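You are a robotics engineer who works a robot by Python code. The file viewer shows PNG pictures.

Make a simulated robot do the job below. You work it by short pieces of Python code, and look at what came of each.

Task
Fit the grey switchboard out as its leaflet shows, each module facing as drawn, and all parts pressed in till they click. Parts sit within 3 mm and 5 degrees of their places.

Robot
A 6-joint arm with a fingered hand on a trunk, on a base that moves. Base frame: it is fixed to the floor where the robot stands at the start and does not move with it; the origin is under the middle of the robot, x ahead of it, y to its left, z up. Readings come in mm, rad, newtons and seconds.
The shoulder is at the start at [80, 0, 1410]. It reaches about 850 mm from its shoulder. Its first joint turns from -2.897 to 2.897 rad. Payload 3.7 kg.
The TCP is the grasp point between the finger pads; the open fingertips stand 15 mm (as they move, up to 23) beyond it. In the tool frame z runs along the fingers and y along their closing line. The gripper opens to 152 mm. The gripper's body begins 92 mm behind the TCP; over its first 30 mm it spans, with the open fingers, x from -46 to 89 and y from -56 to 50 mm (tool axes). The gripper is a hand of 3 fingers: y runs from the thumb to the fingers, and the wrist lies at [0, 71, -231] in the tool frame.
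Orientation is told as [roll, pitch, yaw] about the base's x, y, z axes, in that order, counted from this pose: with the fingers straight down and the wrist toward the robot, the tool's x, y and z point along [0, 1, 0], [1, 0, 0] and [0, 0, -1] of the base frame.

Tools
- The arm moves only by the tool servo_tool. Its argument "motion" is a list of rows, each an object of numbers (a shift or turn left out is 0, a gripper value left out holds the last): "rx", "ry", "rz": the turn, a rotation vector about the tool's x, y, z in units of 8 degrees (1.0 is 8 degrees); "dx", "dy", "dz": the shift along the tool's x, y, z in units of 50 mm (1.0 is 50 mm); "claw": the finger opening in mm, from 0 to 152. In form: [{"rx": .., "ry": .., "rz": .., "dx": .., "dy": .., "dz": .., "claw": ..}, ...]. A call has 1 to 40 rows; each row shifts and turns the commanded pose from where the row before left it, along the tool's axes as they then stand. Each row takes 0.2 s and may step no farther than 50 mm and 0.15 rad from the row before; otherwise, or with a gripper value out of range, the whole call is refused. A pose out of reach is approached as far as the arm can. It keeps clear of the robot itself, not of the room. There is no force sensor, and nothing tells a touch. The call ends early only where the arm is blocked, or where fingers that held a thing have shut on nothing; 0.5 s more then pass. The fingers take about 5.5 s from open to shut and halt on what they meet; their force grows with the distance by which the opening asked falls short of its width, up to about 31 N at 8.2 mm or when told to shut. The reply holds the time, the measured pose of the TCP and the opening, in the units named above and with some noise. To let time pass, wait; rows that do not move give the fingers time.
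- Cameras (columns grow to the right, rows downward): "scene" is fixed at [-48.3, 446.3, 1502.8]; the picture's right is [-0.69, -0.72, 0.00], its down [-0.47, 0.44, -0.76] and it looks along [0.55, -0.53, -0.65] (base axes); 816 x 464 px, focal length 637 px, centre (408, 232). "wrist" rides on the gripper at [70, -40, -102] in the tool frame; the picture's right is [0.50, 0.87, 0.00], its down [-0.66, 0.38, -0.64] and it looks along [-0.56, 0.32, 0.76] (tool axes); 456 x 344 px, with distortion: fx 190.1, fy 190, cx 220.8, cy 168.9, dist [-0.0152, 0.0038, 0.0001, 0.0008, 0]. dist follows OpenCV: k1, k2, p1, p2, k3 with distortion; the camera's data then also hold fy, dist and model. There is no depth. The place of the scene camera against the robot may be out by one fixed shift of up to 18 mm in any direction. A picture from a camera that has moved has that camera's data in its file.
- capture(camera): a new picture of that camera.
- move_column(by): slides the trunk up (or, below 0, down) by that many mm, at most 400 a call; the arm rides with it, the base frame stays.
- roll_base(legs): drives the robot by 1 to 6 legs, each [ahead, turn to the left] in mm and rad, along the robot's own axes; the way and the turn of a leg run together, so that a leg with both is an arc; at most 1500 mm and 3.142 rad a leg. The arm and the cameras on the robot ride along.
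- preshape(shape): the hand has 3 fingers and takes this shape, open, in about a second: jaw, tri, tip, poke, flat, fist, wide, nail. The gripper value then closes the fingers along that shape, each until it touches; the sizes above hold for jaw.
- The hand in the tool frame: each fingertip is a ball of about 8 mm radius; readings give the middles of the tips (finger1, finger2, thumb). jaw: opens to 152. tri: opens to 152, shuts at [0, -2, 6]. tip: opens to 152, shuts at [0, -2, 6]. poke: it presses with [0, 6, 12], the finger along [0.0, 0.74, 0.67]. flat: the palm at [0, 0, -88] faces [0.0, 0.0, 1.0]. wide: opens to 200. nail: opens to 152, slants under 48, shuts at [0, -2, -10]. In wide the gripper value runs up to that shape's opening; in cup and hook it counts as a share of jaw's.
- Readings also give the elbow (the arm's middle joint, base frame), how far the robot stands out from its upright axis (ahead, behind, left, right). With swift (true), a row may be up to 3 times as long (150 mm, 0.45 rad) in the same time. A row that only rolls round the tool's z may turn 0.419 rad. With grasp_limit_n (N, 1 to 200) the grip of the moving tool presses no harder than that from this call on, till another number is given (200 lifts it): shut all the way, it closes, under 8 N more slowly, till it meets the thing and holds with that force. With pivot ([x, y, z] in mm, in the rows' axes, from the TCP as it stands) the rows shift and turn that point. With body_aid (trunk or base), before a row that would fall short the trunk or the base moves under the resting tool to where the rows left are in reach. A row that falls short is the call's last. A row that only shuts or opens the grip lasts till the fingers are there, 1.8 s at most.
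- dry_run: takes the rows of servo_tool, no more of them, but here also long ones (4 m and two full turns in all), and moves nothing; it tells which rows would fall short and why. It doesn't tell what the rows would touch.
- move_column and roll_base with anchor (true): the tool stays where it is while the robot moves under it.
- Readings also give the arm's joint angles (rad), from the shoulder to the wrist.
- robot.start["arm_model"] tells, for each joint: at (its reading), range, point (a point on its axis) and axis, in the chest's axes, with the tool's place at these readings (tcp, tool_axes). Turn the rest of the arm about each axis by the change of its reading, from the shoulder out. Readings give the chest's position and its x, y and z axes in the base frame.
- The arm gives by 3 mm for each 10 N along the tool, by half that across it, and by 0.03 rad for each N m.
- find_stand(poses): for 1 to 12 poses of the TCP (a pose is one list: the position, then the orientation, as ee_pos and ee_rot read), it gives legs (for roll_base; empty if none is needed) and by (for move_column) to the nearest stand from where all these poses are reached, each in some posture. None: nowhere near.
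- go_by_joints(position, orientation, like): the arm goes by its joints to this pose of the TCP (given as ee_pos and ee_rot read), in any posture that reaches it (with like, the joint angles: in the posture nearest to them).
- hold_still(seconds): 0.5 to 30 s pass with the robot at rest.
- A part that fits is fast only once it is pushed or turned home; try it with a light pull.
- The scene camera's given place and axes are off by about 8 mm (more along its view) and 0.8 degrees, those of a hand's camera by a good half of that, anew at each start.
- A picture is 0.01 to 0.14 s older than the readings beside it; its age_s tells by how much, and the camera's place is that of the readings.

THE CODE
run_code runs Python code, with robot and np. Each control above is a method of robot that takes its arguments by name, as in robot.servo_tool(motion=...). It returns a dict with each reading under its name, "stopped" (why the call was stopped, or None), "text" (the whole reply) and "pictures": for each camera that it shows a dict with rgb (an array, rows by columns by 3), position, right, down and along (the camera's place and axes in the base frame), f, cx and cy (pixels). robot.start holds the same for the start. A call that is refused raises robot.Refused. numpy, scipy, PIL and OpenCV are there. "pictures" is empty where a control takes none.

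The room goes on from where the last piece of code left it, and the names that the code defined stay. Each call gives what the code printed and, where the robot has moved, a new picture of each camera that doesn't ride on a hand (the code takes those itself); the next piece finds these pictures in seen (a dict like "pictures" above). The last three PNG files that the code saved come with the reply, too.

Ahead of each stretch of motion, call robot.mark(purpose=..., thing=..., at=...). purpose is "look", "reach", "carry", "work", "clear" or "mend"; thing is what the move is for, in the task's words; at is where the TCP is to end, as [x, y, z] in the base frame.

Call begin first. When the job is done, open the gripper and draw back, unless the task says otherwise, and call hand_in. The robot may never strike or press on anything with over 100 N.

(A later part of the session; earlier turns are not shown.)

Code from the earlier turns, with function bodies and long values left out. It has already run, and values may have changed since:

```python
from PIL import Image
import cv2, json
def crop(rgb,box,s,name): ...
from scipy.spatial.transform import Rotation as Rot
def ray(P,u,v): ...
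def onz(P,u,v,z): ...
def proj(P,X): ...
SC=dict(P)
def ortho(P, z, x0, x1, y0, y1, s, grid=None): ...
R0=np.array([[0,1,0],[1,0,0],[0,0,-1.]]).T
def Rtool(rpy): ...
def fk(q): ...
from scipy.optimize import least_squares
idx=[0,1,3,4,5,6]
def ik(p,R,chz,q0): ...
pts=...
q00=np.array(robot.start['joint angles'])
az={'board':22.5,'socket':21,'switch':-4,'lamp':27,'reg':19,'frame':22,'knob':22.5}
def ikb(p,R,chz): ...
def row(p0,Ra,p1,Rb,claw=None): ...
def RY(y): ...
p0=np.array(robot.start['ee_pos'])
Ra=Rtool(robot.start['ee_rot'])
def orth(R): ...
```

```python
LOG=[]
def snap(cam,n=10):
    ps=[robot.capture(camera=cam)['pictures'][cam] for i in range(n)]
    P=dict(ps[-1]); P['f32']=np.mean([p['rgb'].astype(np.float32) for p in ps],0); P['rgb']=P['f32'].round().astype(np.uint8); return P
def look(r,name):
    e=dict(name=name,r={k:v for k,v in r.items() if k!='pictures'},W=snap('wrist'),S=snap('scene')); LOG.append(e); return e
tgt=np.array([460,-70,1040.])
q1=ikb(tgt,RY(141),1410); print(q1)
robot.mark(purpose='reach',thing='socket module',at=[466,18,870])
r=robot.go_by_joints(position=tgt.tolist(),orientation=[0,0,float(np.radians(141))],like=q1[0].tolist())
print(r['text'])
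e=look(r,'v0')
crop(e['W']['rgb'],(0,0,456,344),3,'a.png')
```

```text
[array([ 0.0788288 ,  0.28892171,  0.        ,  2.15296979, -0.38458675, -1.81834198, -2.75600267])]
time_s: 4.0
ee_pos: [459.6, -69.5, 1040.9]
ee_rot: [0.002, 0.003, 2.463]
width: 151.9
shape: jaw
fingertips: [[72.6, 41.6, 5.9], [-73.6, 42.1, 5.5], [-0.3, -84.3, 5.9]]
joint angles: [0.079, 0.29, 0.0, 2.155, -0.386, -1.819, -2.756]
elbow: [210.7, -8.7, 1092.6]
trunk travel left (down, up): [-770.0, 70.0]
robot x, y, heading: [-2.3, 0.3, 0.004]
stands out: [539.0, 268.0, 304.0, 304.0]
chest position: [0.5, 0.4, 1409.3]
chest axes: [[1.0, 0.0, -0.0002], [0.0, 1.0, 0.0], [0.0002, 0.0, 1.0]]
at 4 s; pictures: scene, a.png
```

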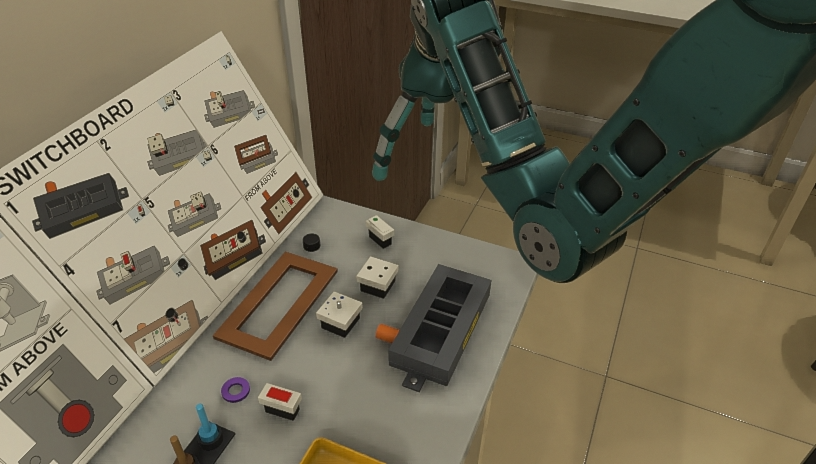

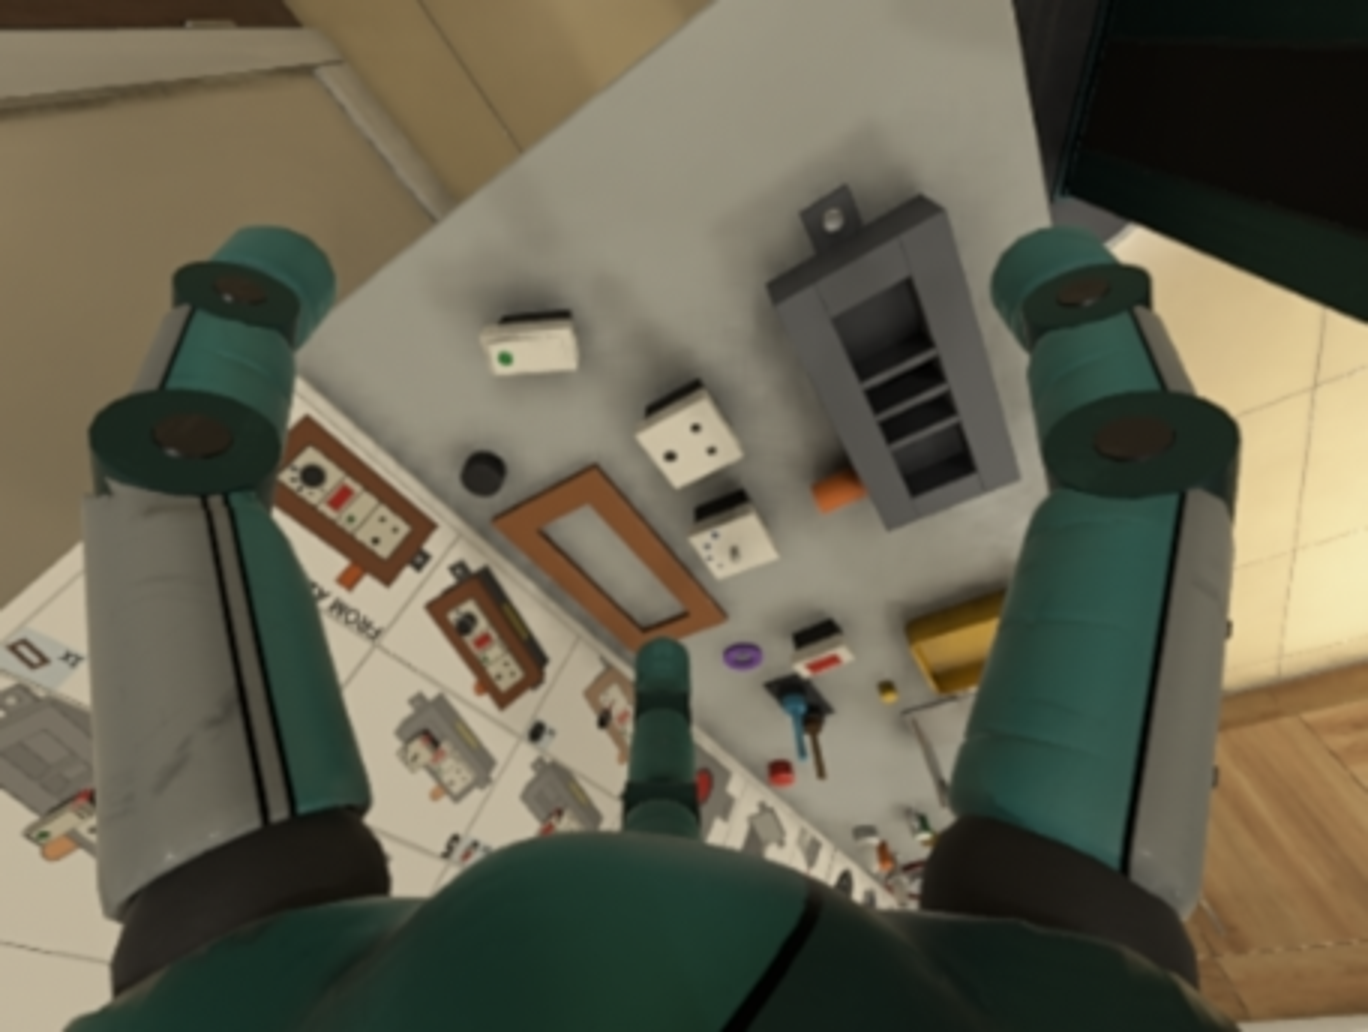

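```python
def tri(obs):
    A=np.zeros((3,3));b=np.zeros(3);rr=[]
    for P,uv in obs:
        o,d=ray(P,*uv); M=np.eye(3)-np.outer(d,d); A+=M;b+=M@o; rr.append((o,M))
    X=np.linalg.solve(A,b); return X,[round(float(np.linalg.norm(M@(X-o))),1) for o,M in rr]
def sb(u,v): return (190+(u+.5)/4-.5,190+(v+.5)/4-.5)
def w3(u,v): return ((u+.5)/3-.5,(v+.5)/3-.5)
W=e['W']
pairs={'earth':((717,311),(670,456)),'L':((763,344),(711,450)),'R':((784,312),(695,428)),'green':((741,118),(505,358)),
'bUR':((994,296),(774,305)),'bDR':((1206,361),(945,211)),'bUL':((795,643),(891,531)),'bDL':((1034,724),(1019,480)),
'fUR':((383,247),(493,522)),'fDR':((591,314),(595,466)),'fDL':((324,673),(727,620)),'red':((356,818),(824,664)),'knob':((486,196),(481,477))}
for k,(a,b) in pairs.items():
    X,res=tri([(SC,sb(*a)),(W,w3(*b))]); print(k,X.round(1),res)
print({k:v for k,v in e['S'].items() if k not in('rgb','f32')})
print({k:v for k,v in e['W'].items() if k not in('rgb','f32')})
R=Rtool(r['ee_rot']); print(R.T@(W['position']-r['ee_pos']),R.T@W['right'],R.T@W['down'],R.T@W['along'])
crop(W['rgb'],(140,50,350,240),6,'a.png')
crop(W['rgb'],(80,130,200,250),9,'b.png')
```

```text
earth [472.2  30.3 877.8] [2.3, 2.3]
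L [448.8  29.7 877.6] [2.7, 2.7]
R [455.7  13.7 878. ] [2.8, 2.8]
green [542.  -43.3 884.6] [2.0, 2.0]
bUR [410.9 -46.8 876.4] [3.3, 3.3]
bDR [337.  -76.4 875.2] [3.9, 3.9]
bUL [343.1 110.4 875.1] [2.4, 2.4]
bDL [271.   80.  874.6] [3.8, 3.8]
fUR [602.7  83.2 854.7] [0.4, 0.4]
fDR [522.7  48.3 853.1] [1.3, 1.3]
fDL [453.9 214.3 850. ] [1.8, 1.8]
red [382.3 247.4 876.4] [1.7, 1.7]
knob [593.4  41.  861.3] [0.1, 0.1]
{'position': array([ -48.3,  446.3, 1502.8]), 'right': array([-0.6898, -0.724 ,  0.    ]), 'down': array([-0.467 ,  0.4449, -0.7642]), 'along': array([ 0.5533, -0.5272, -0.645 ]), 'f': 637.4, 'cx': 408.0, 'cy': 232.0, 'age_s': 0.07}
{'position': array([ 448.6, -150.4, 1141.6]), 'right': array([-0.9878,  0.1553, -0.0025]), 'down': array([0.1172, 0.7561, 0.6439]), 'along': array([ 0.1019,  0.6358, -0.765 ]), 'f': 190.1, 'cx': 220.8, 'cy': 168.9, 'fy': 190.0, 'dist': array([-0.0152,  0.0038,  0.0001,  0.0008,  0.    ]), 'model': 'radial', 'age_s': 0.089}
[  70.08284628  -42.51965919 -100.43292906] [0.49914502 0.86644482 0.00089896] [-0.66086604  0.38143396 -0.64637023] [-0.56043227  0.32205925  0.76291792]
at 4 s; pictures: a.png, b.png
```

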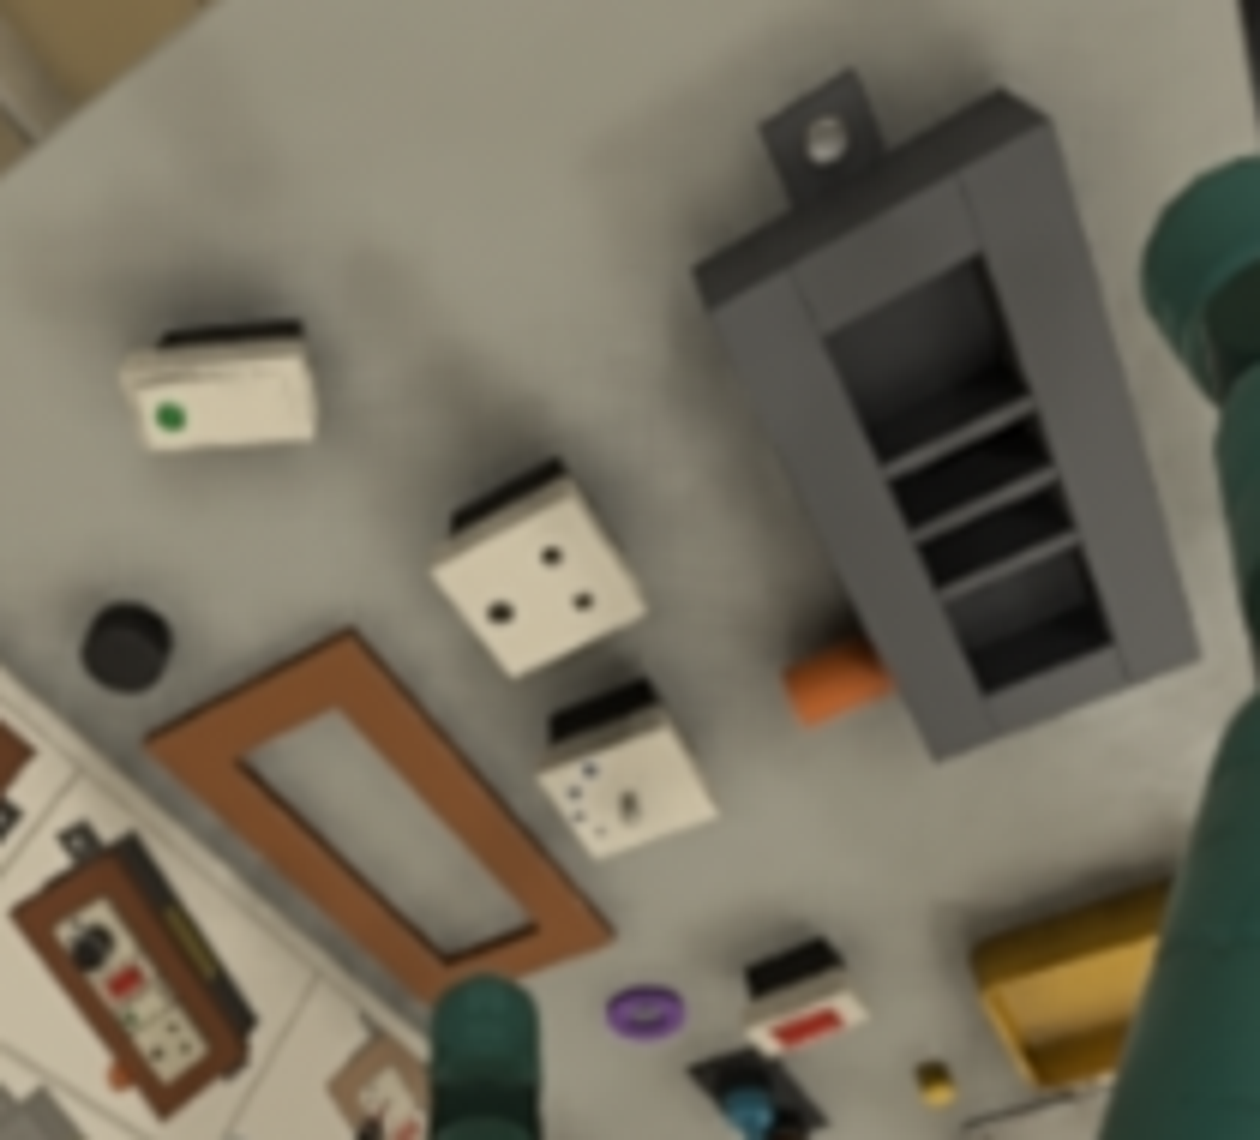

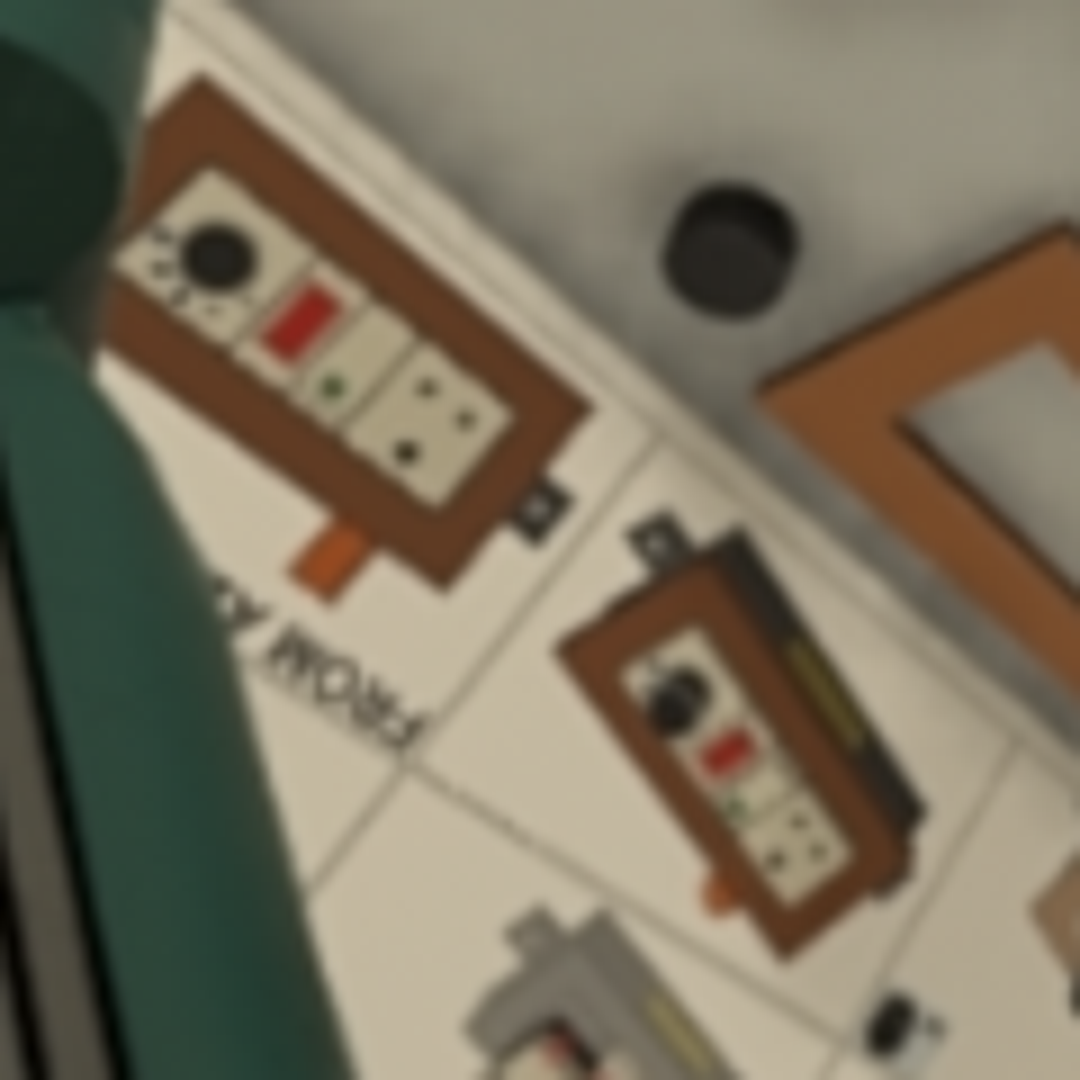

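```python
from scipy.spatial.transform import Slerp
CMD=dict(p=tgt.copy(),R=RY(141))
def rpy(R): return Rot.from_matrix(R@R0.T).as_euler('xyz')
def plan(way,step=25,blend=0,nmin=1,rstep=.1):
    # way: list of (p,R); polyline with rounded corners, eased ends
    Ps=[CMD['p']]+[np.array(w[0],float) for w in way]; Rs=[CMD['R']]+[w[1] for w in way]
    L=[max(np.linalg.norm(Ps[i+1]-Ps[i]),Rot.from_matrix(Rs[i].T@Rs[i+1]).magnitude()/rstep*step,1e-3) for i in range(len(way))]
    s=np.r_[0,np.cumsum(L)]; Ps=np.array(Ps); sl=Slerp(s,Rot.from_matrix(Rs))
    n=max(nmin,int(np.ceil(s[-1]/step))+(1 if s[-1]>step else 0))
    w=np.ones(n)
    if n>=3: w[0]=w[-1]=.5
    ss=np.minimum(np.cumsum(w)/w.sum()*s[-1],s[-1]); out=[]
    for t in ss:
        b=min(blend,t,s[-1]-t); tt=t+np.linspace(-b,b,9)
        out.append((np.array([np.interp(tt,s,Ps[:,k]).mean() for k in range(3)]),sl(t).as_matrix()))
    return out
def run(poses,claw=None,extra=0,**kw):
    rows=[];p,R=CMD['p'],CMD['R']
    for i,(pp,RR) in enumerate(poses):
        c=claw[i] if isinstance(claw,(list,np.ndarray)) else claw
        rows.append(row(p,R,pp,RR,c)); p,R=np.array(pp,float),RR
    for i in range(extra): rows.append({'claw':float(claw if np.isscalar(claw) else claw[-1])} if claw is not None else {'dx':0.0})
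    r=robot.servo_tool(motion=rows,**kw)
    CMD['p'],CMD['R']=p,R
    rep(r); return r
def rep(r):
    pf,Rf,_=fk(r['joint angles'])
    print('t',r['time_s'],'stopped',r['stopped'],'cmd',CMD['p'].round(1),'meas-cmd',(r['ee_pos']-CMD['p']).round(1),'fk-cmd',(pf+[0,0,1410]-CMD['p']).round(1),'rot',Rot.from_matrix(Rtool(r['ee_rot'])@CMD['R'].T).as_rotvec().round(4))
    print('   w',r['width'],r['fingertips'],'q',r['joint angles'],'chest',r['chest position'],r['trunk travel left (down, up)'])
def look(r,name):
    e=dict(name=name,r={k:v for k,v in r.items() if k!='pictures'},cp=CMD['p'].copy(),cR=CMD['R'].copy(),S=snap('scene'),W=snap('wrist')); LOG.append(e); return e
LOG[0]['cp']=tgt.copy();LOG[0]['cR']=RY(141)
print([robot.capture(camera='wrist')['pictures']['wrist']['position'] for i in range(3)])
r=run(plan([((461,25,945),RY(141))],step=15),claw=76)
print(r['text'])
e=look(r,'v1')
W=e['W'];R=Rtool(r['ee_rot']); print(R.T@(W['position']-r['ee_pos']),R.T@W['right'],R.T@W['down'],R.T@W['along'])
print({k:(v['position']) for k,v in r['pictures'].items()},W['position'])
crop(e['W']['rgb'],(0,0,456,344),3,'a.png')
```

```text
[array([ 448.6, -150.4, 1141.6]), array([ 448.6, -150.4, 1141.6]), array([ 448.6, -150.4, 1141.6])]
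t 6.5 stopped None cmd [461.  25. 945.] meas-cmd [ 2.  -0.7 -0.7] fk-cmd [ 0.8 -0.3 -0.2] rot [-0.0022  0.0005  0.0011]
   w 75.5 [[39.9, 22.6, 5.8], [-40.0, 22.7, 6.2], [0.8, -46.2, 6.2]] q [-0.209, 0.157, 0.0, 1.922, -0.524, -1.588, -2.395] chest [0.4, 0.5, 1409.3] [-770.0, 70.0]
time_s: 6.5
ee_pos: [463.0, 24.3, 944.3]
ee_rot: [0.002, 0.001, 2.462]
width: 75.5
shape: jaw
fingertips: [[39.9, 22.6, 5.8], [-40.0, 22.7, 6.2], [0.8, -46.2, 6.2]]
joint angles: [-0.209, 0.157, 0.0, 1.922, -0.524, -1.588, -2.395]
elbow: [164.5, 20.8, 1079.2]
joints allow a turn about the tool's z of: [0.698, -0.524]
trunk travel left (down, up): [-770.0, 70.0]
robot x, y, heading: [-2.3, 0.3, 0.004]
stands out: [531.0, 268.0, 304.0, 304.0]
chest position: [0.4, 0.5, 1409.3]
chest axes: [[1.0, 0.0, -0.0001], [0.0, 1.0, 0.0], [0.0001, 0.0, 1.0]]
[  70.02381695  -40.18791461 -102.32002042] [0.4993119  0.86650723 0.00053212] [-0.66157033  0.38156327 -0.64560632] [-0.55957795  0.32207068  0.76366068]
{} [ 450.3  -55.2 1046.8]
at 6 s; pictures: scene, a.png
```

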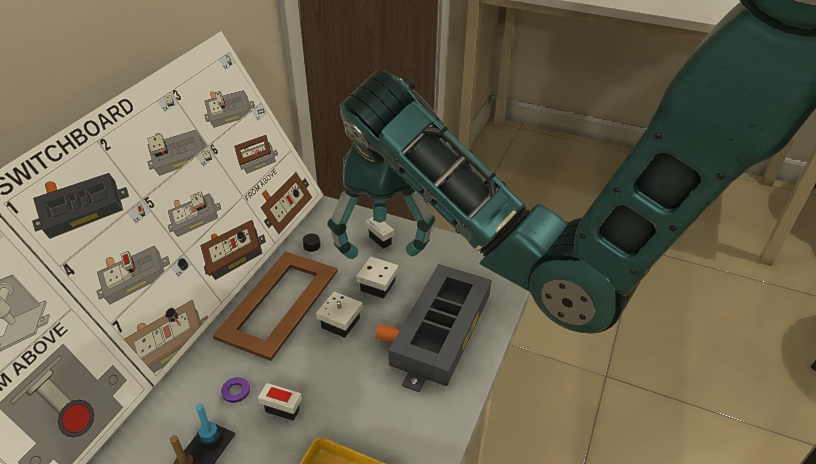

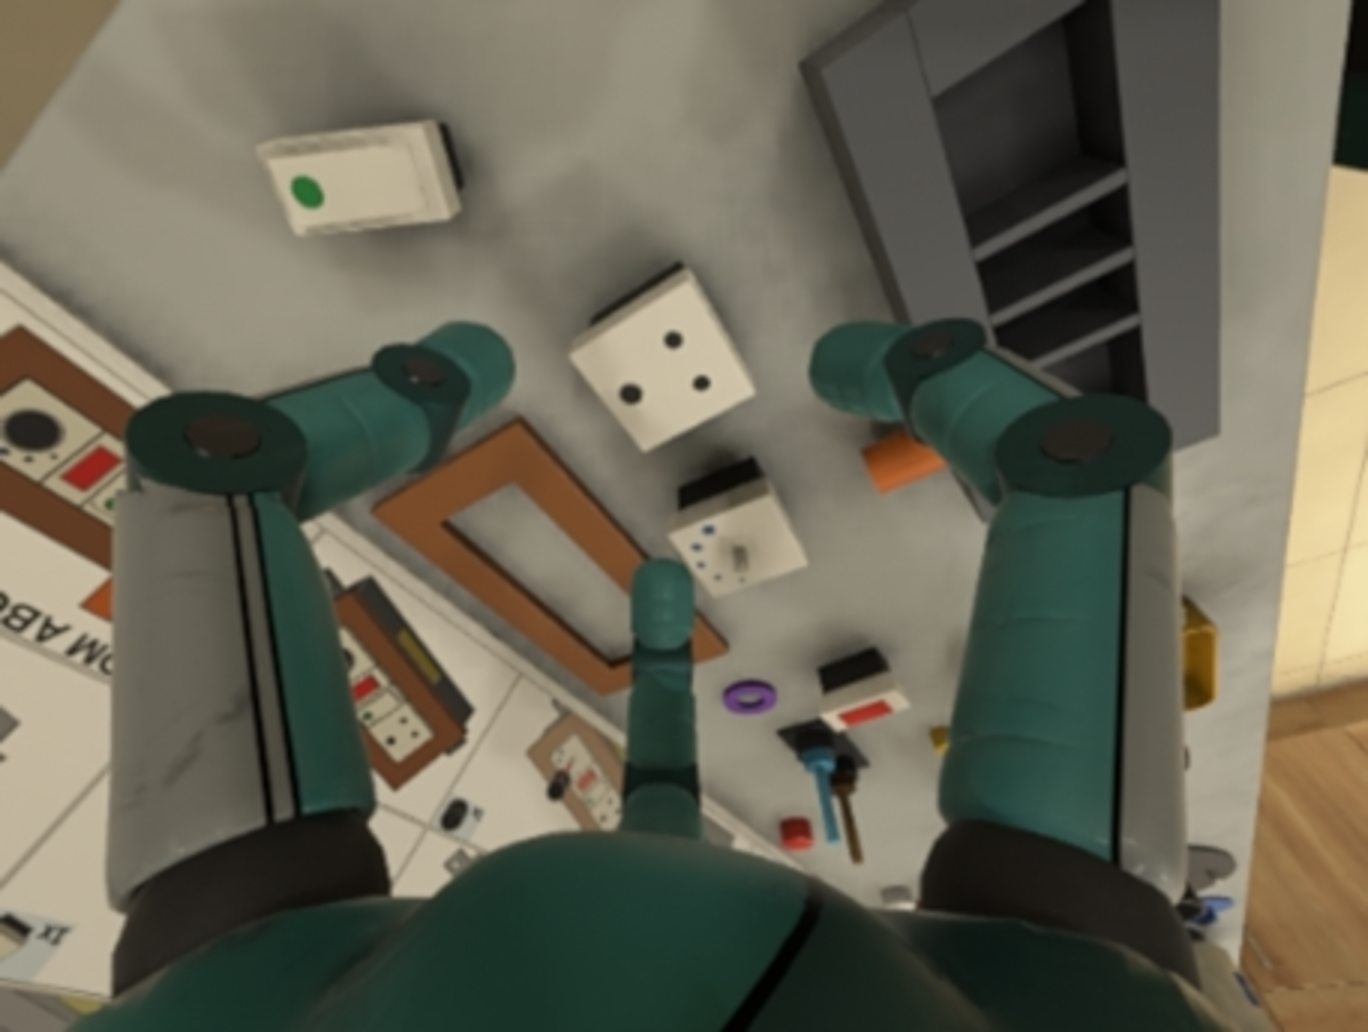

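```python
lib=r'''
from scipy.ndimage import map_coordinates, gaussian_filter, binary_dilation
from scipy.spatial import cKDTree
PV={};PP={};PS={}
def par(n,v,s):
    PV[n]=np.atleast_1d(np.array(v,float)).copy(); PP[n]=PV[n].copy(); PS[n]=np.ones_like(PV[n])*np.array(s,float)
def rv(v): return cv2.Rodrigues(np.array(v,float))[0]
def rz(a): c,s=np.cos(a),np.sin(a); return np.array([[c,-s,0],[s,c,0],[0,0,1]])
CT=np.array([70.0,-40.4,-102.2]); _r=np.array([.5,np.sqrt(.75),0]); _a=np.array([-.5594,.3230,.7634]); _a/=np.linalg.norm(_a); CR=np.stack([_r,np.cross(_a,_r),_a],1)
def tcp_of(v,p):
    d=p['tcp_'+v['name']]; return v['p']+d[:3], rv(d[3:])@v['R']
def cam_of(v,cam,p):
    P=dict(v[cam])
    if cam=='W':
        t,R=tcp_of(v,p); h=p['he']; o=t+R@(CT+h[:3]); C=R@rv(h[3:])@CR
    else:
        h=p['sc']; o=SC['position']+h[:3]; C=rv(h[3:]+p.get('scr_'+v['name'],0))@SCR
    P['position']=o;P['right'],P['down'],P['along']=C.T; return P
SCR=orth(np.stack([SC['right'],SC['down'],SC['along']],1))
HR=RY(120).T   # object frame (x up of leaflet, z up) in the tool frame, nominal
def pose_of(key,v,p):
    a=p[key]; kind=key.split('@')[1][0]
    if kind=='t': return np.array([a[0],a[1],p['zt'][0]]),rz(a[2])
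    if kind=='f': return a[:3],rv([a[3],a[4],0])@rz(a[5])
    if kind=='h':
        t,R=tcp_of(v,p); R=R@HR; return t+R@a[:3],R@rv(a[3:])
    if kind=='b':
        t,R=pose_of('board@t',v,p); return t+R@(a[:3]+[0,0,p['bd'][2]]),R@rv(a[3:])
def seg(a,b,n):
    a=np.array(a,float);b=np.array(b,float); t=((np.arange(n)+1)/(n+1))[:,None]; return a+(b-a)*t,np.repeat(((b-a)/np.linalg.norm(b-a))[None],n,0)
def rect(x0,x1,y0,y1,z,nx,ny): return [seg((x0,y0,z),(x1,y0,z),nx),seg((x0,y1,z),(x1,y1,z),nx),seg((x0,y0,z),(x0,y1,z),ny),seg((x1,y0,z),(x1,y1,z),ny)]
def boxe(hx,hy,z0,z1,nx,ny,nz,top=True,bot=True):
    o=[]
    if top:o+=rect(-hx,hx,-hy,hy,z1,nx,ny)
    if bot:o+=rect(-hx,hx,-hy,hy,z0,nx,ny)
    if nz:o+=[seg((sx*hx,sy*hy,z0),(sx*hx,sy*hy,z1),nz) for sx in(-1,1) for sy in(-1,1)]
    return o
def circ(x,y,z,r,n):
    a=np.arange(n)*2*np.pi/n; return np.stack([x+r*np.cos(a),y+r*np.sin(a),np.full(n,z)],1),np.stack([-np.sin(a),np.cos(a),0*a],1)
def cylsil(r,z0,z1,eye,n):
    D=np.hypot(*eye[:2]); a0=np.arctan2(eye[1],eye[0]); da=np.arccos(min(1,r/D))
    return [seg((r*np.cos(a),r*np.sin(a),z0),(r*np.cos(a),r*np.sin(a),z1),n) for a in(a0-da,a0+da)]
def model(name,p,eye):
    E=[];B=[]
    if name=='board':
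        hx,hy,h=p['bd']; E+=boxe(hx,hy,0,h,14,30,4); B.append(((-hx,-hy,0),(hx,hy,h)))
        cx,cw,cn,pit=p['cav']
        for yc,w,n in((2*pit,cw,10),(.5*pit,cn,4),(-.5*pit,cn,4),(-2*pit,cw,10)): E+=rect(-cx,cx,yc-w,yc+w,h,10,n)
    elif name in('socket','reg','switch','lamp'):
        px,pw,pn,bx,bw,bn,hb,ht=p['md']; wide=name in('socket','reg'); py,by,n=(pw,bw,12) if wide else (pn,bn,6)
        E+=boxe(px,py,hb,ht,12,n,2)+boxe(bx,by,0,hb,12,n,5,top=False); B+=[((-px,-py,hb),(px,py,ht)),((-bx,-by,0),(bx,by,hb))]
        if name=='socket':
            a=p['holes']; E+=[circ(a[0],0,ht+.2,a[3],10),circ(a[1],a[2],ht+.2,a[4],8),circ(a[1],-a[2],ht+.2,a[4],8)]
        if name=='switch':
            a=p['green']; E+=[circ(a[0],0,ht+a[1],a[2],12)]; B.append(((-18,-8.5,ht),(18,8.5,ht+a[1]-.5)))
        if name=='lamp':
            a=p['red']; E+=rect(-a[0],a[0],-a[1],a[1],ht+a[2],8,4)
    elif name=='frame':
        hx,hy,wx,wy,h=p['fd']; E+=boxe(hx,hy,0,h,14,30,0)+boxe(wx,wy,0,h,8,24,0)
        B+=[((-hx,-hy,0),(-wx,hy,h)),((wx,-hy,0),(hx,hy,h)),((-hx,-hy,0),(hx,-wy,h)),((-hx,wy,0),(hx,hy,h))]
    elif name=='knob':
        r,h=p['kd']; E+=[circ(0,0,0,r,24),circ(0,0,h,r,24)]+cylsil(r,0,h,eye,4); B.append(('cyl',r,0,h))
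    return E,B
def tipsil(v,p,eye):
    t,R=tcp_of(v,p); E=[]
    for c in v['tips']+p.get('tip_'+v['name'],np.zeros(9)).reshape(3,3):
        c=t+R@c; d=c-eye; D=np.linalg.norm(d); d/=D; r=p['tr'][0]
        u=R[:,2]-d*(d@R[:,2]); u/=np.linalg.norm(u); w=np.cross(d,u); a=np.radians(np.linspace(-70,70,11))[:,None]
        E.append((c-d*r*r/D+r*np.sqrt(1-r*r/D/D)*(u*np.cos(a)+w*np.sin(a)),-u*np.sin(a)+w*np.cos(a)))
    return E
def points(v,cam,p,full=False):
    P=cam_of(v,cam,p); X=[];T=[];I=[];BB=[];N=[]
    for key in v['obj']:
        t,R=pose_of(key,v,p); E,B=model(key.split('@')[0],p,R.T@(P['position']-t))
        X.append(np.concatenate([x for x,_ in E])@R.T+t)
        if full:
            for x,tt in E: T.append(tt@R.T); I+= [len(T)]*len(x); N+=[key]*len(x)
            BB+=[(t,R,b) for b in B]
    if cam=='W' and v.get('tips') is not None:
        for x,tt in tipsil(v,p,P['position']):
            X.append(x)
            if full: T.append(tt); I+=[len(T)]*len(x); N+=['tip']*len(x)
    X=np.concatenate(X)
    return (P,X,np.concatenate(T),np.array(I),np.array(N),BB) if full else (P,X)
def visible(X,eye,BB):
    ok=np.ones(len(X),bool)
    for t,R,b in BB:
        x=(X-t)@R; d=R.T@(eye-t)-x; d[np.abs(d)<1e-9]=1e-9
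        if b[0]=='cyl':
            r=b[1]-.05;A=(d[:,:2]**2).sum(1);Bq=(d[:,:2]*x[:,:2]).sum(1);C=(x[:,:2]**2).sum(1)-r*r;ds=Bq*Bq-A*C;sq=np.sqrt(np.maximum(ds,0))
            za=(b[2]+.05-x[:,2])/d[:,2];zb=(b[3]-.05-x[:,2])/d[:,2]
            t0=np.maximum((-Bq-sq)/A,np.minimum(za,zb));t1=np.minimum((-Bq+sq)/A,np.maximum(za,zb))
        else:
            a=(np.array(b[0])+.03-x)/d; c=(np.array(b[1])-.03-x)/d; t0=np.minimum(a,c).max(1); t1=np.maximum(a,c).min(1)
        ok&=~((t0<t1)&(t1>0)&(t0<1))
    return ok
def handmask(P,cam):
    f=gaussian_filter(P['rgb'].astype(float),(.7,.7,0)); m=(f[...,1]>f[...,0]*1.25+3)&(f[...,2]>f[...,0]*1.1)&(f[...,2]>.7*f[...,1])
    k=31 if cam=='S' else 5
    return cv2.morphologyEx(m.astype(np.uint8),cv2.MORPH_CLOSE,cv2.getStructuringElement(cv2.MORPH_ELLIPSE,(5,5)))>0
def measure(v,cam,rng=3,gmin=4,sep=2.6):
    P,X,T,I,N,BB=points(v,cam,PV,True); Hh,Ww=P['rgb'].shape[:2]
    uv=proj(P,X); tt=proj(P,X+.05*T)-uv; tt/=np.linalg.norm(tt,axis=1)[:,None]+1e-12; n=np.stack([-tt[:,1],tt[:,0]],1)
    c=(X-P['position']); ok=visible(X,P['position'],BB)&(c@P['along']>.45*np.linalg.norm(c,axis=1))&(uv[:,0]>4)&(uv[:,0]<Ww-5)&(uv[:,1]>4)&(uv[:,1]<Hh-5)
    m=handmask(P,cam).astype(np.uint8)
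    if cam=='W':
        for poly in WM: cv2.fillPoly(m,[np.array(poly,np.int32)],1)
    for poly in v.get('mask'+cam,[]): cv2.fillPoly(m,[np.array(poly,np.int32)],1)
    m=binary_dilation(m,iterations=3); ui=np.clip(np.nan_to_num(uv).round(),0,[Ww-1,Hh-1]).astype(int)
    vis=ok.copy(); ok&=(~m[ui[:,1],ui[:,0]])|(N=='tip')
    f=P.get('f32',P['rgb'].astype(np.float32)); s=np.arange(-rng-1,rng+1.01,.25); ids=np.where(ok)[0]
    G=uv[ids,None,None,:]+s[None,:,None,None]*n[ids,None,None,:]+np.array([-.8,0,.8])[None,None,:,None]*tt[ids,None,None,:]
    pr=np.stack([map_coordinates(f[...,k],[G[...,1],G[...,0]],order=3,mode='nearest').mean(2) for k in range(3)],2)
    g=np.sqrt(((pr[:,4:]-pr[:,:-4])**2).mean(2)); sg=s[2:-2]
    out=[]; vi=np.where(vis)[0]; tree=cKDTree(uv[vi])
    for j,i in enumerate(ids):
        gg=g[j]; pk=[k for k in range(1,len(gg)-1) if gg[k]>=gg[k-1] and gg[k]>gg[k+1] and gg[k]>gmin]
        if not pk: continue
        k=max(pk,key=lambda k:gg[k]*np.exp(-.5*(sg[k]/(rng*.6))**2))
        bad=False
        for o in vi[tree.query_ball_point(uv[i],7)]:
            if I[o]!=I[i] and abs(tt[o]@tt[i])>.9 and abs((uv[o]-uv[i])@n[i])<sep*(1 if cam=='W' else .7) and abs((uv[o]-uv[i])@tt[i])<4 and np.linalg.norm(np.cross(X[o]-X[i],T[i]))>.9: bad=True;break
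        if bad: continue
        d=sg[k]+.25*.5*(gg[k-1]-gg[k+1])/(gg[k-1]-2*gg[k]+gg[k+1])
        out.append((i,*(uv[i]+d*n[i]),*n[i],min(1,gg[k]/14)))
    out=np.array(out).reshape(-1,6); v['m'+cam]=dict(i=out[:,0].astype(int),m=out[:,1:3],n=out[:,3:5],w=out[:,5],N=N[out[:,0].astype(int)])
WM=[[(30,130),(102,130),(128,270),(140,300),(220,272),(305,295),(312,270),(330,130),(415,130),(415,343),(30,343)]]
def resid(v,cam,p):
    M=v['m'+cam]; P,X=points(v,cam,p); return ((proj(P,X[M['i']])-M['m'])*M['n']).sum(1)
def solve(VC,free,iters=4,sig=.35):
    sl={};k=0
    for n in free: sl[n]=slice(k,k+len(PV[n])); k+=len(PV[n])
    for it in range(iters):
        A=np.zeros((k,k));b=np.zeros(k)
        for n in free: A[sl[n],sl[n]]+=np.diag(1/PS[n]**2); b[sl[n]]+=(PP[n]-PV[n])/PS[n]**2
        for v,cam in VC:
            if len(v['m'+cam]['i'])==0: continue
            r0=resid(v,cam,PV); J=np.zeros((len(r0),k))
            for n in free:
                if '@' in n and n not in v['obj'] and n!='board@t': continue
                if n[:4] in('tcp_','tip_','scr_') and n[4:]!=v['name']: continue
                for j in range(len(PV[n])):
                    h=1e-5; PV[n][j]+=h; J[:,sl[n].start+j]=(resid(v,cam,PV)-r0)/h; PV[n][j]-=h
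            c=max(.3,1.5*np.median(np.abs(r0))); w=v['m'+cam]['w']**2/sig**2/(1+(r0/c)**2)
            A+=J.T@(J*w[:,None]); b-=J.T@(w*r0)
        d=np.linalg.solve(A,b)
        for n in free: PV[n]+=d[sl[n]]
    sd=np.sqrt(np.diag(np.linalg.inv(A))); return {n:sd[sl[n]] for n in free}
def fit(VC,free,rngs=(3,2,1.5),show=True,iters=2):
    for g in rngs:
        for v,cam in VC: measure(v,cam,g)
        sd=solve(VC,free,iters)
    if show:
        for n in free: print(n,PV[n].round(4 if PS[n].min()<.3 else 2),'+-',sd[n].round(3))
        for v,cam in VC:
            r0=resid(v,cam,PV);N=v['m'+cam]['N']; print(v['name'],cam,{str(k):(int((N==k).sum()),round(float(np.median(np.abs(r0[N==k]))),2)) for k in np.unique(N)})
def draw(v,cam,box,s,name,meas=True):
    P,X,T,I,N,BB=points(v,cam,PV,True); ok=visible(X,P['position'],BB)&((X-P['position'])@P['along']>20); uv=proj(P,X)
    im=np.array(Image.fromarray(P['rgb']).crop(box).resize(((box[2]-box[0])*s,(box[3]-box[1])*s),Image.BICUBIC))
    im=(255*(im/255.)**.7).astype(np.uint8)
    def q(u): return tuple(int(x) for x in np.round(((u-box[:2]+.5)*s-.5)*16))
    for u in uv[ok]:
        if np.abs(u).max()<3000: cv2.circle(im,q(u),28,(255,0,0),-1,cv2.LINE_AA,4)
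    if meas and 'm'+cam in v:
        for u in v['m'+cam]['m']: cv2.circle(im,q(u),18,(0,255,0),-1,cv2.LINE_AA,4)
    Image.fromarray(im).save(name)
V={}
def addview(e,obj,claw=None):
    r=e['r']; pf,Rf,_=fk(r['joint angles']); v=dict(e); v['obj']=list(obj)
    v['p']=.45*e['cp']+.3*(pf+[0,0,1410])+.25*np.array(r['ee_pos']); v['R']=orth(.4*e['cR']+.3*Rf+.3*Rtool(r['ee_rot']))
    par('tcp_'+e['name'],np.zeros(6),[.5]*3+[.0015]*3); par('scr_'+e['name'],np.zeros(3),.0004)
    if claw is not None:
        rr=claw/2+8; v['tips']=np.array([[rr*.866,rr*.5,6],[-rr*.866,rr*.5,6],[0,-rr,6]]); par('tip_'+e['name'],np.zeros(9),.25)
    V[e['name']]=v; return v
'''
exec(lib)
par('he',np.zeros(6),[3]*3+[.006]*3); par('sc',np.zeros(6),[12]*3+[.015]*3); par('zt',846,20); par('tr',8,.5)
par('bd',[39.5,85.5,30],3); par('cav',[20,20,8.75,22.5],2); par('md',[22.3,22.3,11,19.5,19.5,8.2,20,30],3)
par('holes',[11,-9,9,3.5,2.8],2); par('green',[12,4,3.5],3); par('red',[13,6.5,.5],2); par('fd',[43.5,89.5,23,68,6],3); par('kd',[12.5,15],3)
W1=LOG[1]['W'];W0=LOG[0]['W']
p1={'earth':(630,394),'L':(701,383),'R':(673,340),'green':(307,191),'bUR':(823,67),'bDL':(1220,433),'fUR':(374,514),'fDR':(518,421),'fDL':(727,651),'red':(865,713)}
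# point bundle for a first guess
TAB=['board@t','socket@t','switch@t','lamp@t','reg@t','frame@t','knob@t']
v0=addview(LOG[0],TAB,152); v1=addview(LOG[1],TAB,76)
keys=list(pairs)
def fb(x):
    p=dict(PV);p['he']=x[:6];p['sc']=x[6:12];X=x[12:].reshape(-1,3);o=[x[:6]/PS['he'],x[6:12]/PS['sc']]
    for k,xx in zip(keys,X):
        o.append((proj(cam_of(v0,'S',p),xx)[0]-sb(*pairs[k][0]))/.5); o.append((proj(cam_of(v0,'W',p),xx)[0]-w3(*pairs[k][1]))/.5)
        if k in p1:o.append((proj(cam_of(v1,'W',p),xx)[0]-w3(*p1[k]))/.5)
    return np.concatenate(o)
s=least_squares(fb,np.r_[np.zeros(12),np.concatenate([tri([(SC,sb(*a)),(W0,w3(*b))])[0] for a,b in pairs.values()])],x_scale='jac')
print(s.x[:12].round(4),s.cost); XP=dict(zip(keys,s.x[12:].reshape(-1,3).round(1))); print(XP)
PV['he']=s.x[:6].copy();PV['sc']=s.x[6:12].copy()
```

```text
[ 0.4875  1.0371  0.212   0.0017 -0.0121  0.003  17.9219 -4.4477  3.3732  0.0082  0.0119  0.0022] 10.43511295248743
{'earth': array([475.1,  36.6, 879.3]), 'L': array([451.5,  36. , 879.6]), 'R': array([458.3,  20.1, 879.6]), 'green': array([545.8, -36.8, 882.9]), 'bUR': array([413.7, -40.9, 878.3]), 'bDR': array([340.8, -70.5, 878.5]), 'bUL': array([346.6, 115.3, 879.5]), 'bDL': array([275.4,  83.5, 879.2]), 'fUR': array([605. ,  90.4, 856.2]), 'fDR': array([525.4,  55. , 854.4]), 'fDL': array([456.4, 219.2, 854.7]), 'red': array([385.5, 251.2, 881.7]), 'knob': array([596.9,  47.7, 861. ])}
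at 6 s; pictures: none, as the robot has not moved
```

```python
PV['zt'][:]=849.3
Sc=cam_of(v0,'S',PV)
def init_t(n,xy,yaw): par(n+'@t',[xy[0],xy[1],np.radians(yaw)],[20,20,.3])
init_t('board',np.mean([XP[k] for k in('bUR','bDR','bUL','bDL')],0),23.2)
def cen(cs,z): return np.mean([onz(Sc,*sb(*c),z) for c in cs],0)
init_t('socket',cen([(724,266),(834,298),(780,376),(668,343)],879.5),22)
init_t('reg',cen([(578,406),(689,452),(617,538),(505,489)],879.5),18)
init_t('lamp',cen([(309,772),(446,813),(412,871),(273,828)],879.5),28)
init_t('switch',XP['green'][:2]-13*np.array([1,-.07]),-3)
init_t('frame',cen([(383,247),(591,314),(324,673),(93,583)],855),23)
init_t('knob',cen([(486,196)],864),0)
VC=[(v0,'S'),(v0,'W'),(v1,'W')]
fit(VC,TAB,(4,3,3),show=False)
DIM=['zt','tr','bd','cav','md','holes','green','red','fd','kd']
fit(VC,['he','sc','tcp_v0','tcp_v1','tip_v0','tip_v1']+DIM+TAB,(3,2,1.5,1.5))
draw(v0,'S',(200,200,500,430),5,'a.png');draw(v0,'W',(60,50,380,250),5,'b.png');draw(v1,'W',(70,0,420,250),4,'c.png')
```

```text
he [-1.333   2.3214 -1.9986  0.0038 -0.0081  0.0005] +- [0.235 0.255 0.368 0.001 0.001 0.002]
sc [17.4274  1.5733  5.7909  0.0017  0.0156  0.0042] +- [2.556 2.9   2.154 0.001 0.001 0.002]
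tcp_v0 [ 0.2102  0.2442  0.2855  0.0001 -0.0012  0.0009] +- [0.382 0.423 0.425 0.001 0.001 0.001]
tcp_v1 [-0.2416 -0.2555 -0.2977  0.0005  0.0006 -0.001 ] +- [0.381 0.419 0.426 0.001 0.001 0.001]
tip_v0 [-0.2341 -0.0154  0.0103 -0.013  -0.0024 -0.0231 -0.0397  0.2346  0.0612] +- [0.186 0.202 0.233 0.222 0.207 0.219 0.195 0.193 0.232]
tip_v1 [ 0.3587  0.0034  0.0871 -0.1139  0.0581 -0.1286  0.0584 -0.2904  0.01  ] +- [0.176 0.179 0.234 0.22  0.187 0.216 0.179 0.169 0.232]
zt [849.41] +- [1.277]
tr [9.01] +- [0.117]
bd [39.85 84.67 31.06] +- [0.192 0.409 0.228]
cav [19.29 20.38  9.07 22.44] +- [0.097 0.109 0.067 0.11 ]
md [22.36 22.1  10.86 18.44 19.61  8.32 19.16 30.75] +- [0.114 0.114 0.074 0.109 0.123 0.098 0.154 0.182]
holes [12.9  -8.82  8.78  3.48  2.51] +- [0.158 0.128 0.118 0.097 0.076]
green [11.05  4.58  3.71] +- [0.226 0.319 0.075]
red [13.72  6.96  1.59] +- [0.145 0.121 0.193]
fd [44.77 89.66 23.04 68.01  6.26] +- [0.222 0.439 0.127 0.345 0.118]
kd [12.89 13.68] +- [0.147 0.299]
board@t [344.28  22.95   0.4 ] +- [0.634 0.742 0.002]
socket@t [462.75  33.1    0.4 ] +- [0.425 0.743 0.003]
switch@t [534.6  -34.42  -0.07] +- [0.589 0.526 0.004]
lamp@t [384.39 253.41   0.49] +- [0.749 1.731 0.005]
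reg@t [444.34 116.52   0.34] +- [0.491 1.1   0.004]
frame@t [531.36 156.85   0.4 ] +- [0.685 1.291 0.002]
knob@t [596.44  51.12  -0.  ] +- [0.875 0.881 0.3  ]
v0 S {'board@t': (270, 0.06), 'frame@t': (228, 0.05), 'knob@t': (28, 0.1), 'lamp@t': (109, 0.07), 'reg@t': (108, 0.04), 'socket@t': (135, 0.07), 'switch@t': (80, 0.07)}
v0 W {'board@t': (150, 0.09), 'frame@t': (69, 0.05), 'knob@t': (25, 0.06), 'lamp@t': (45, 0.17), 'reg@t': (63, 0.09), 'socket@t': (91, 0.1), 'switch@t': (73, 0.13), 'tip': (29, 0.11)}
v1 W {'board@t': (160, 0.07), 'frame@t': (99, 0.05), 'lamp@t': (47, 0.09), 'reg@t': (58, 0.06), 'socket@t': (92, 0.09), 'switch@t': (52, 0.09), 'tip': (27, 0.1)}
at 6 s; pictures: a.png, b.png, c.png
```

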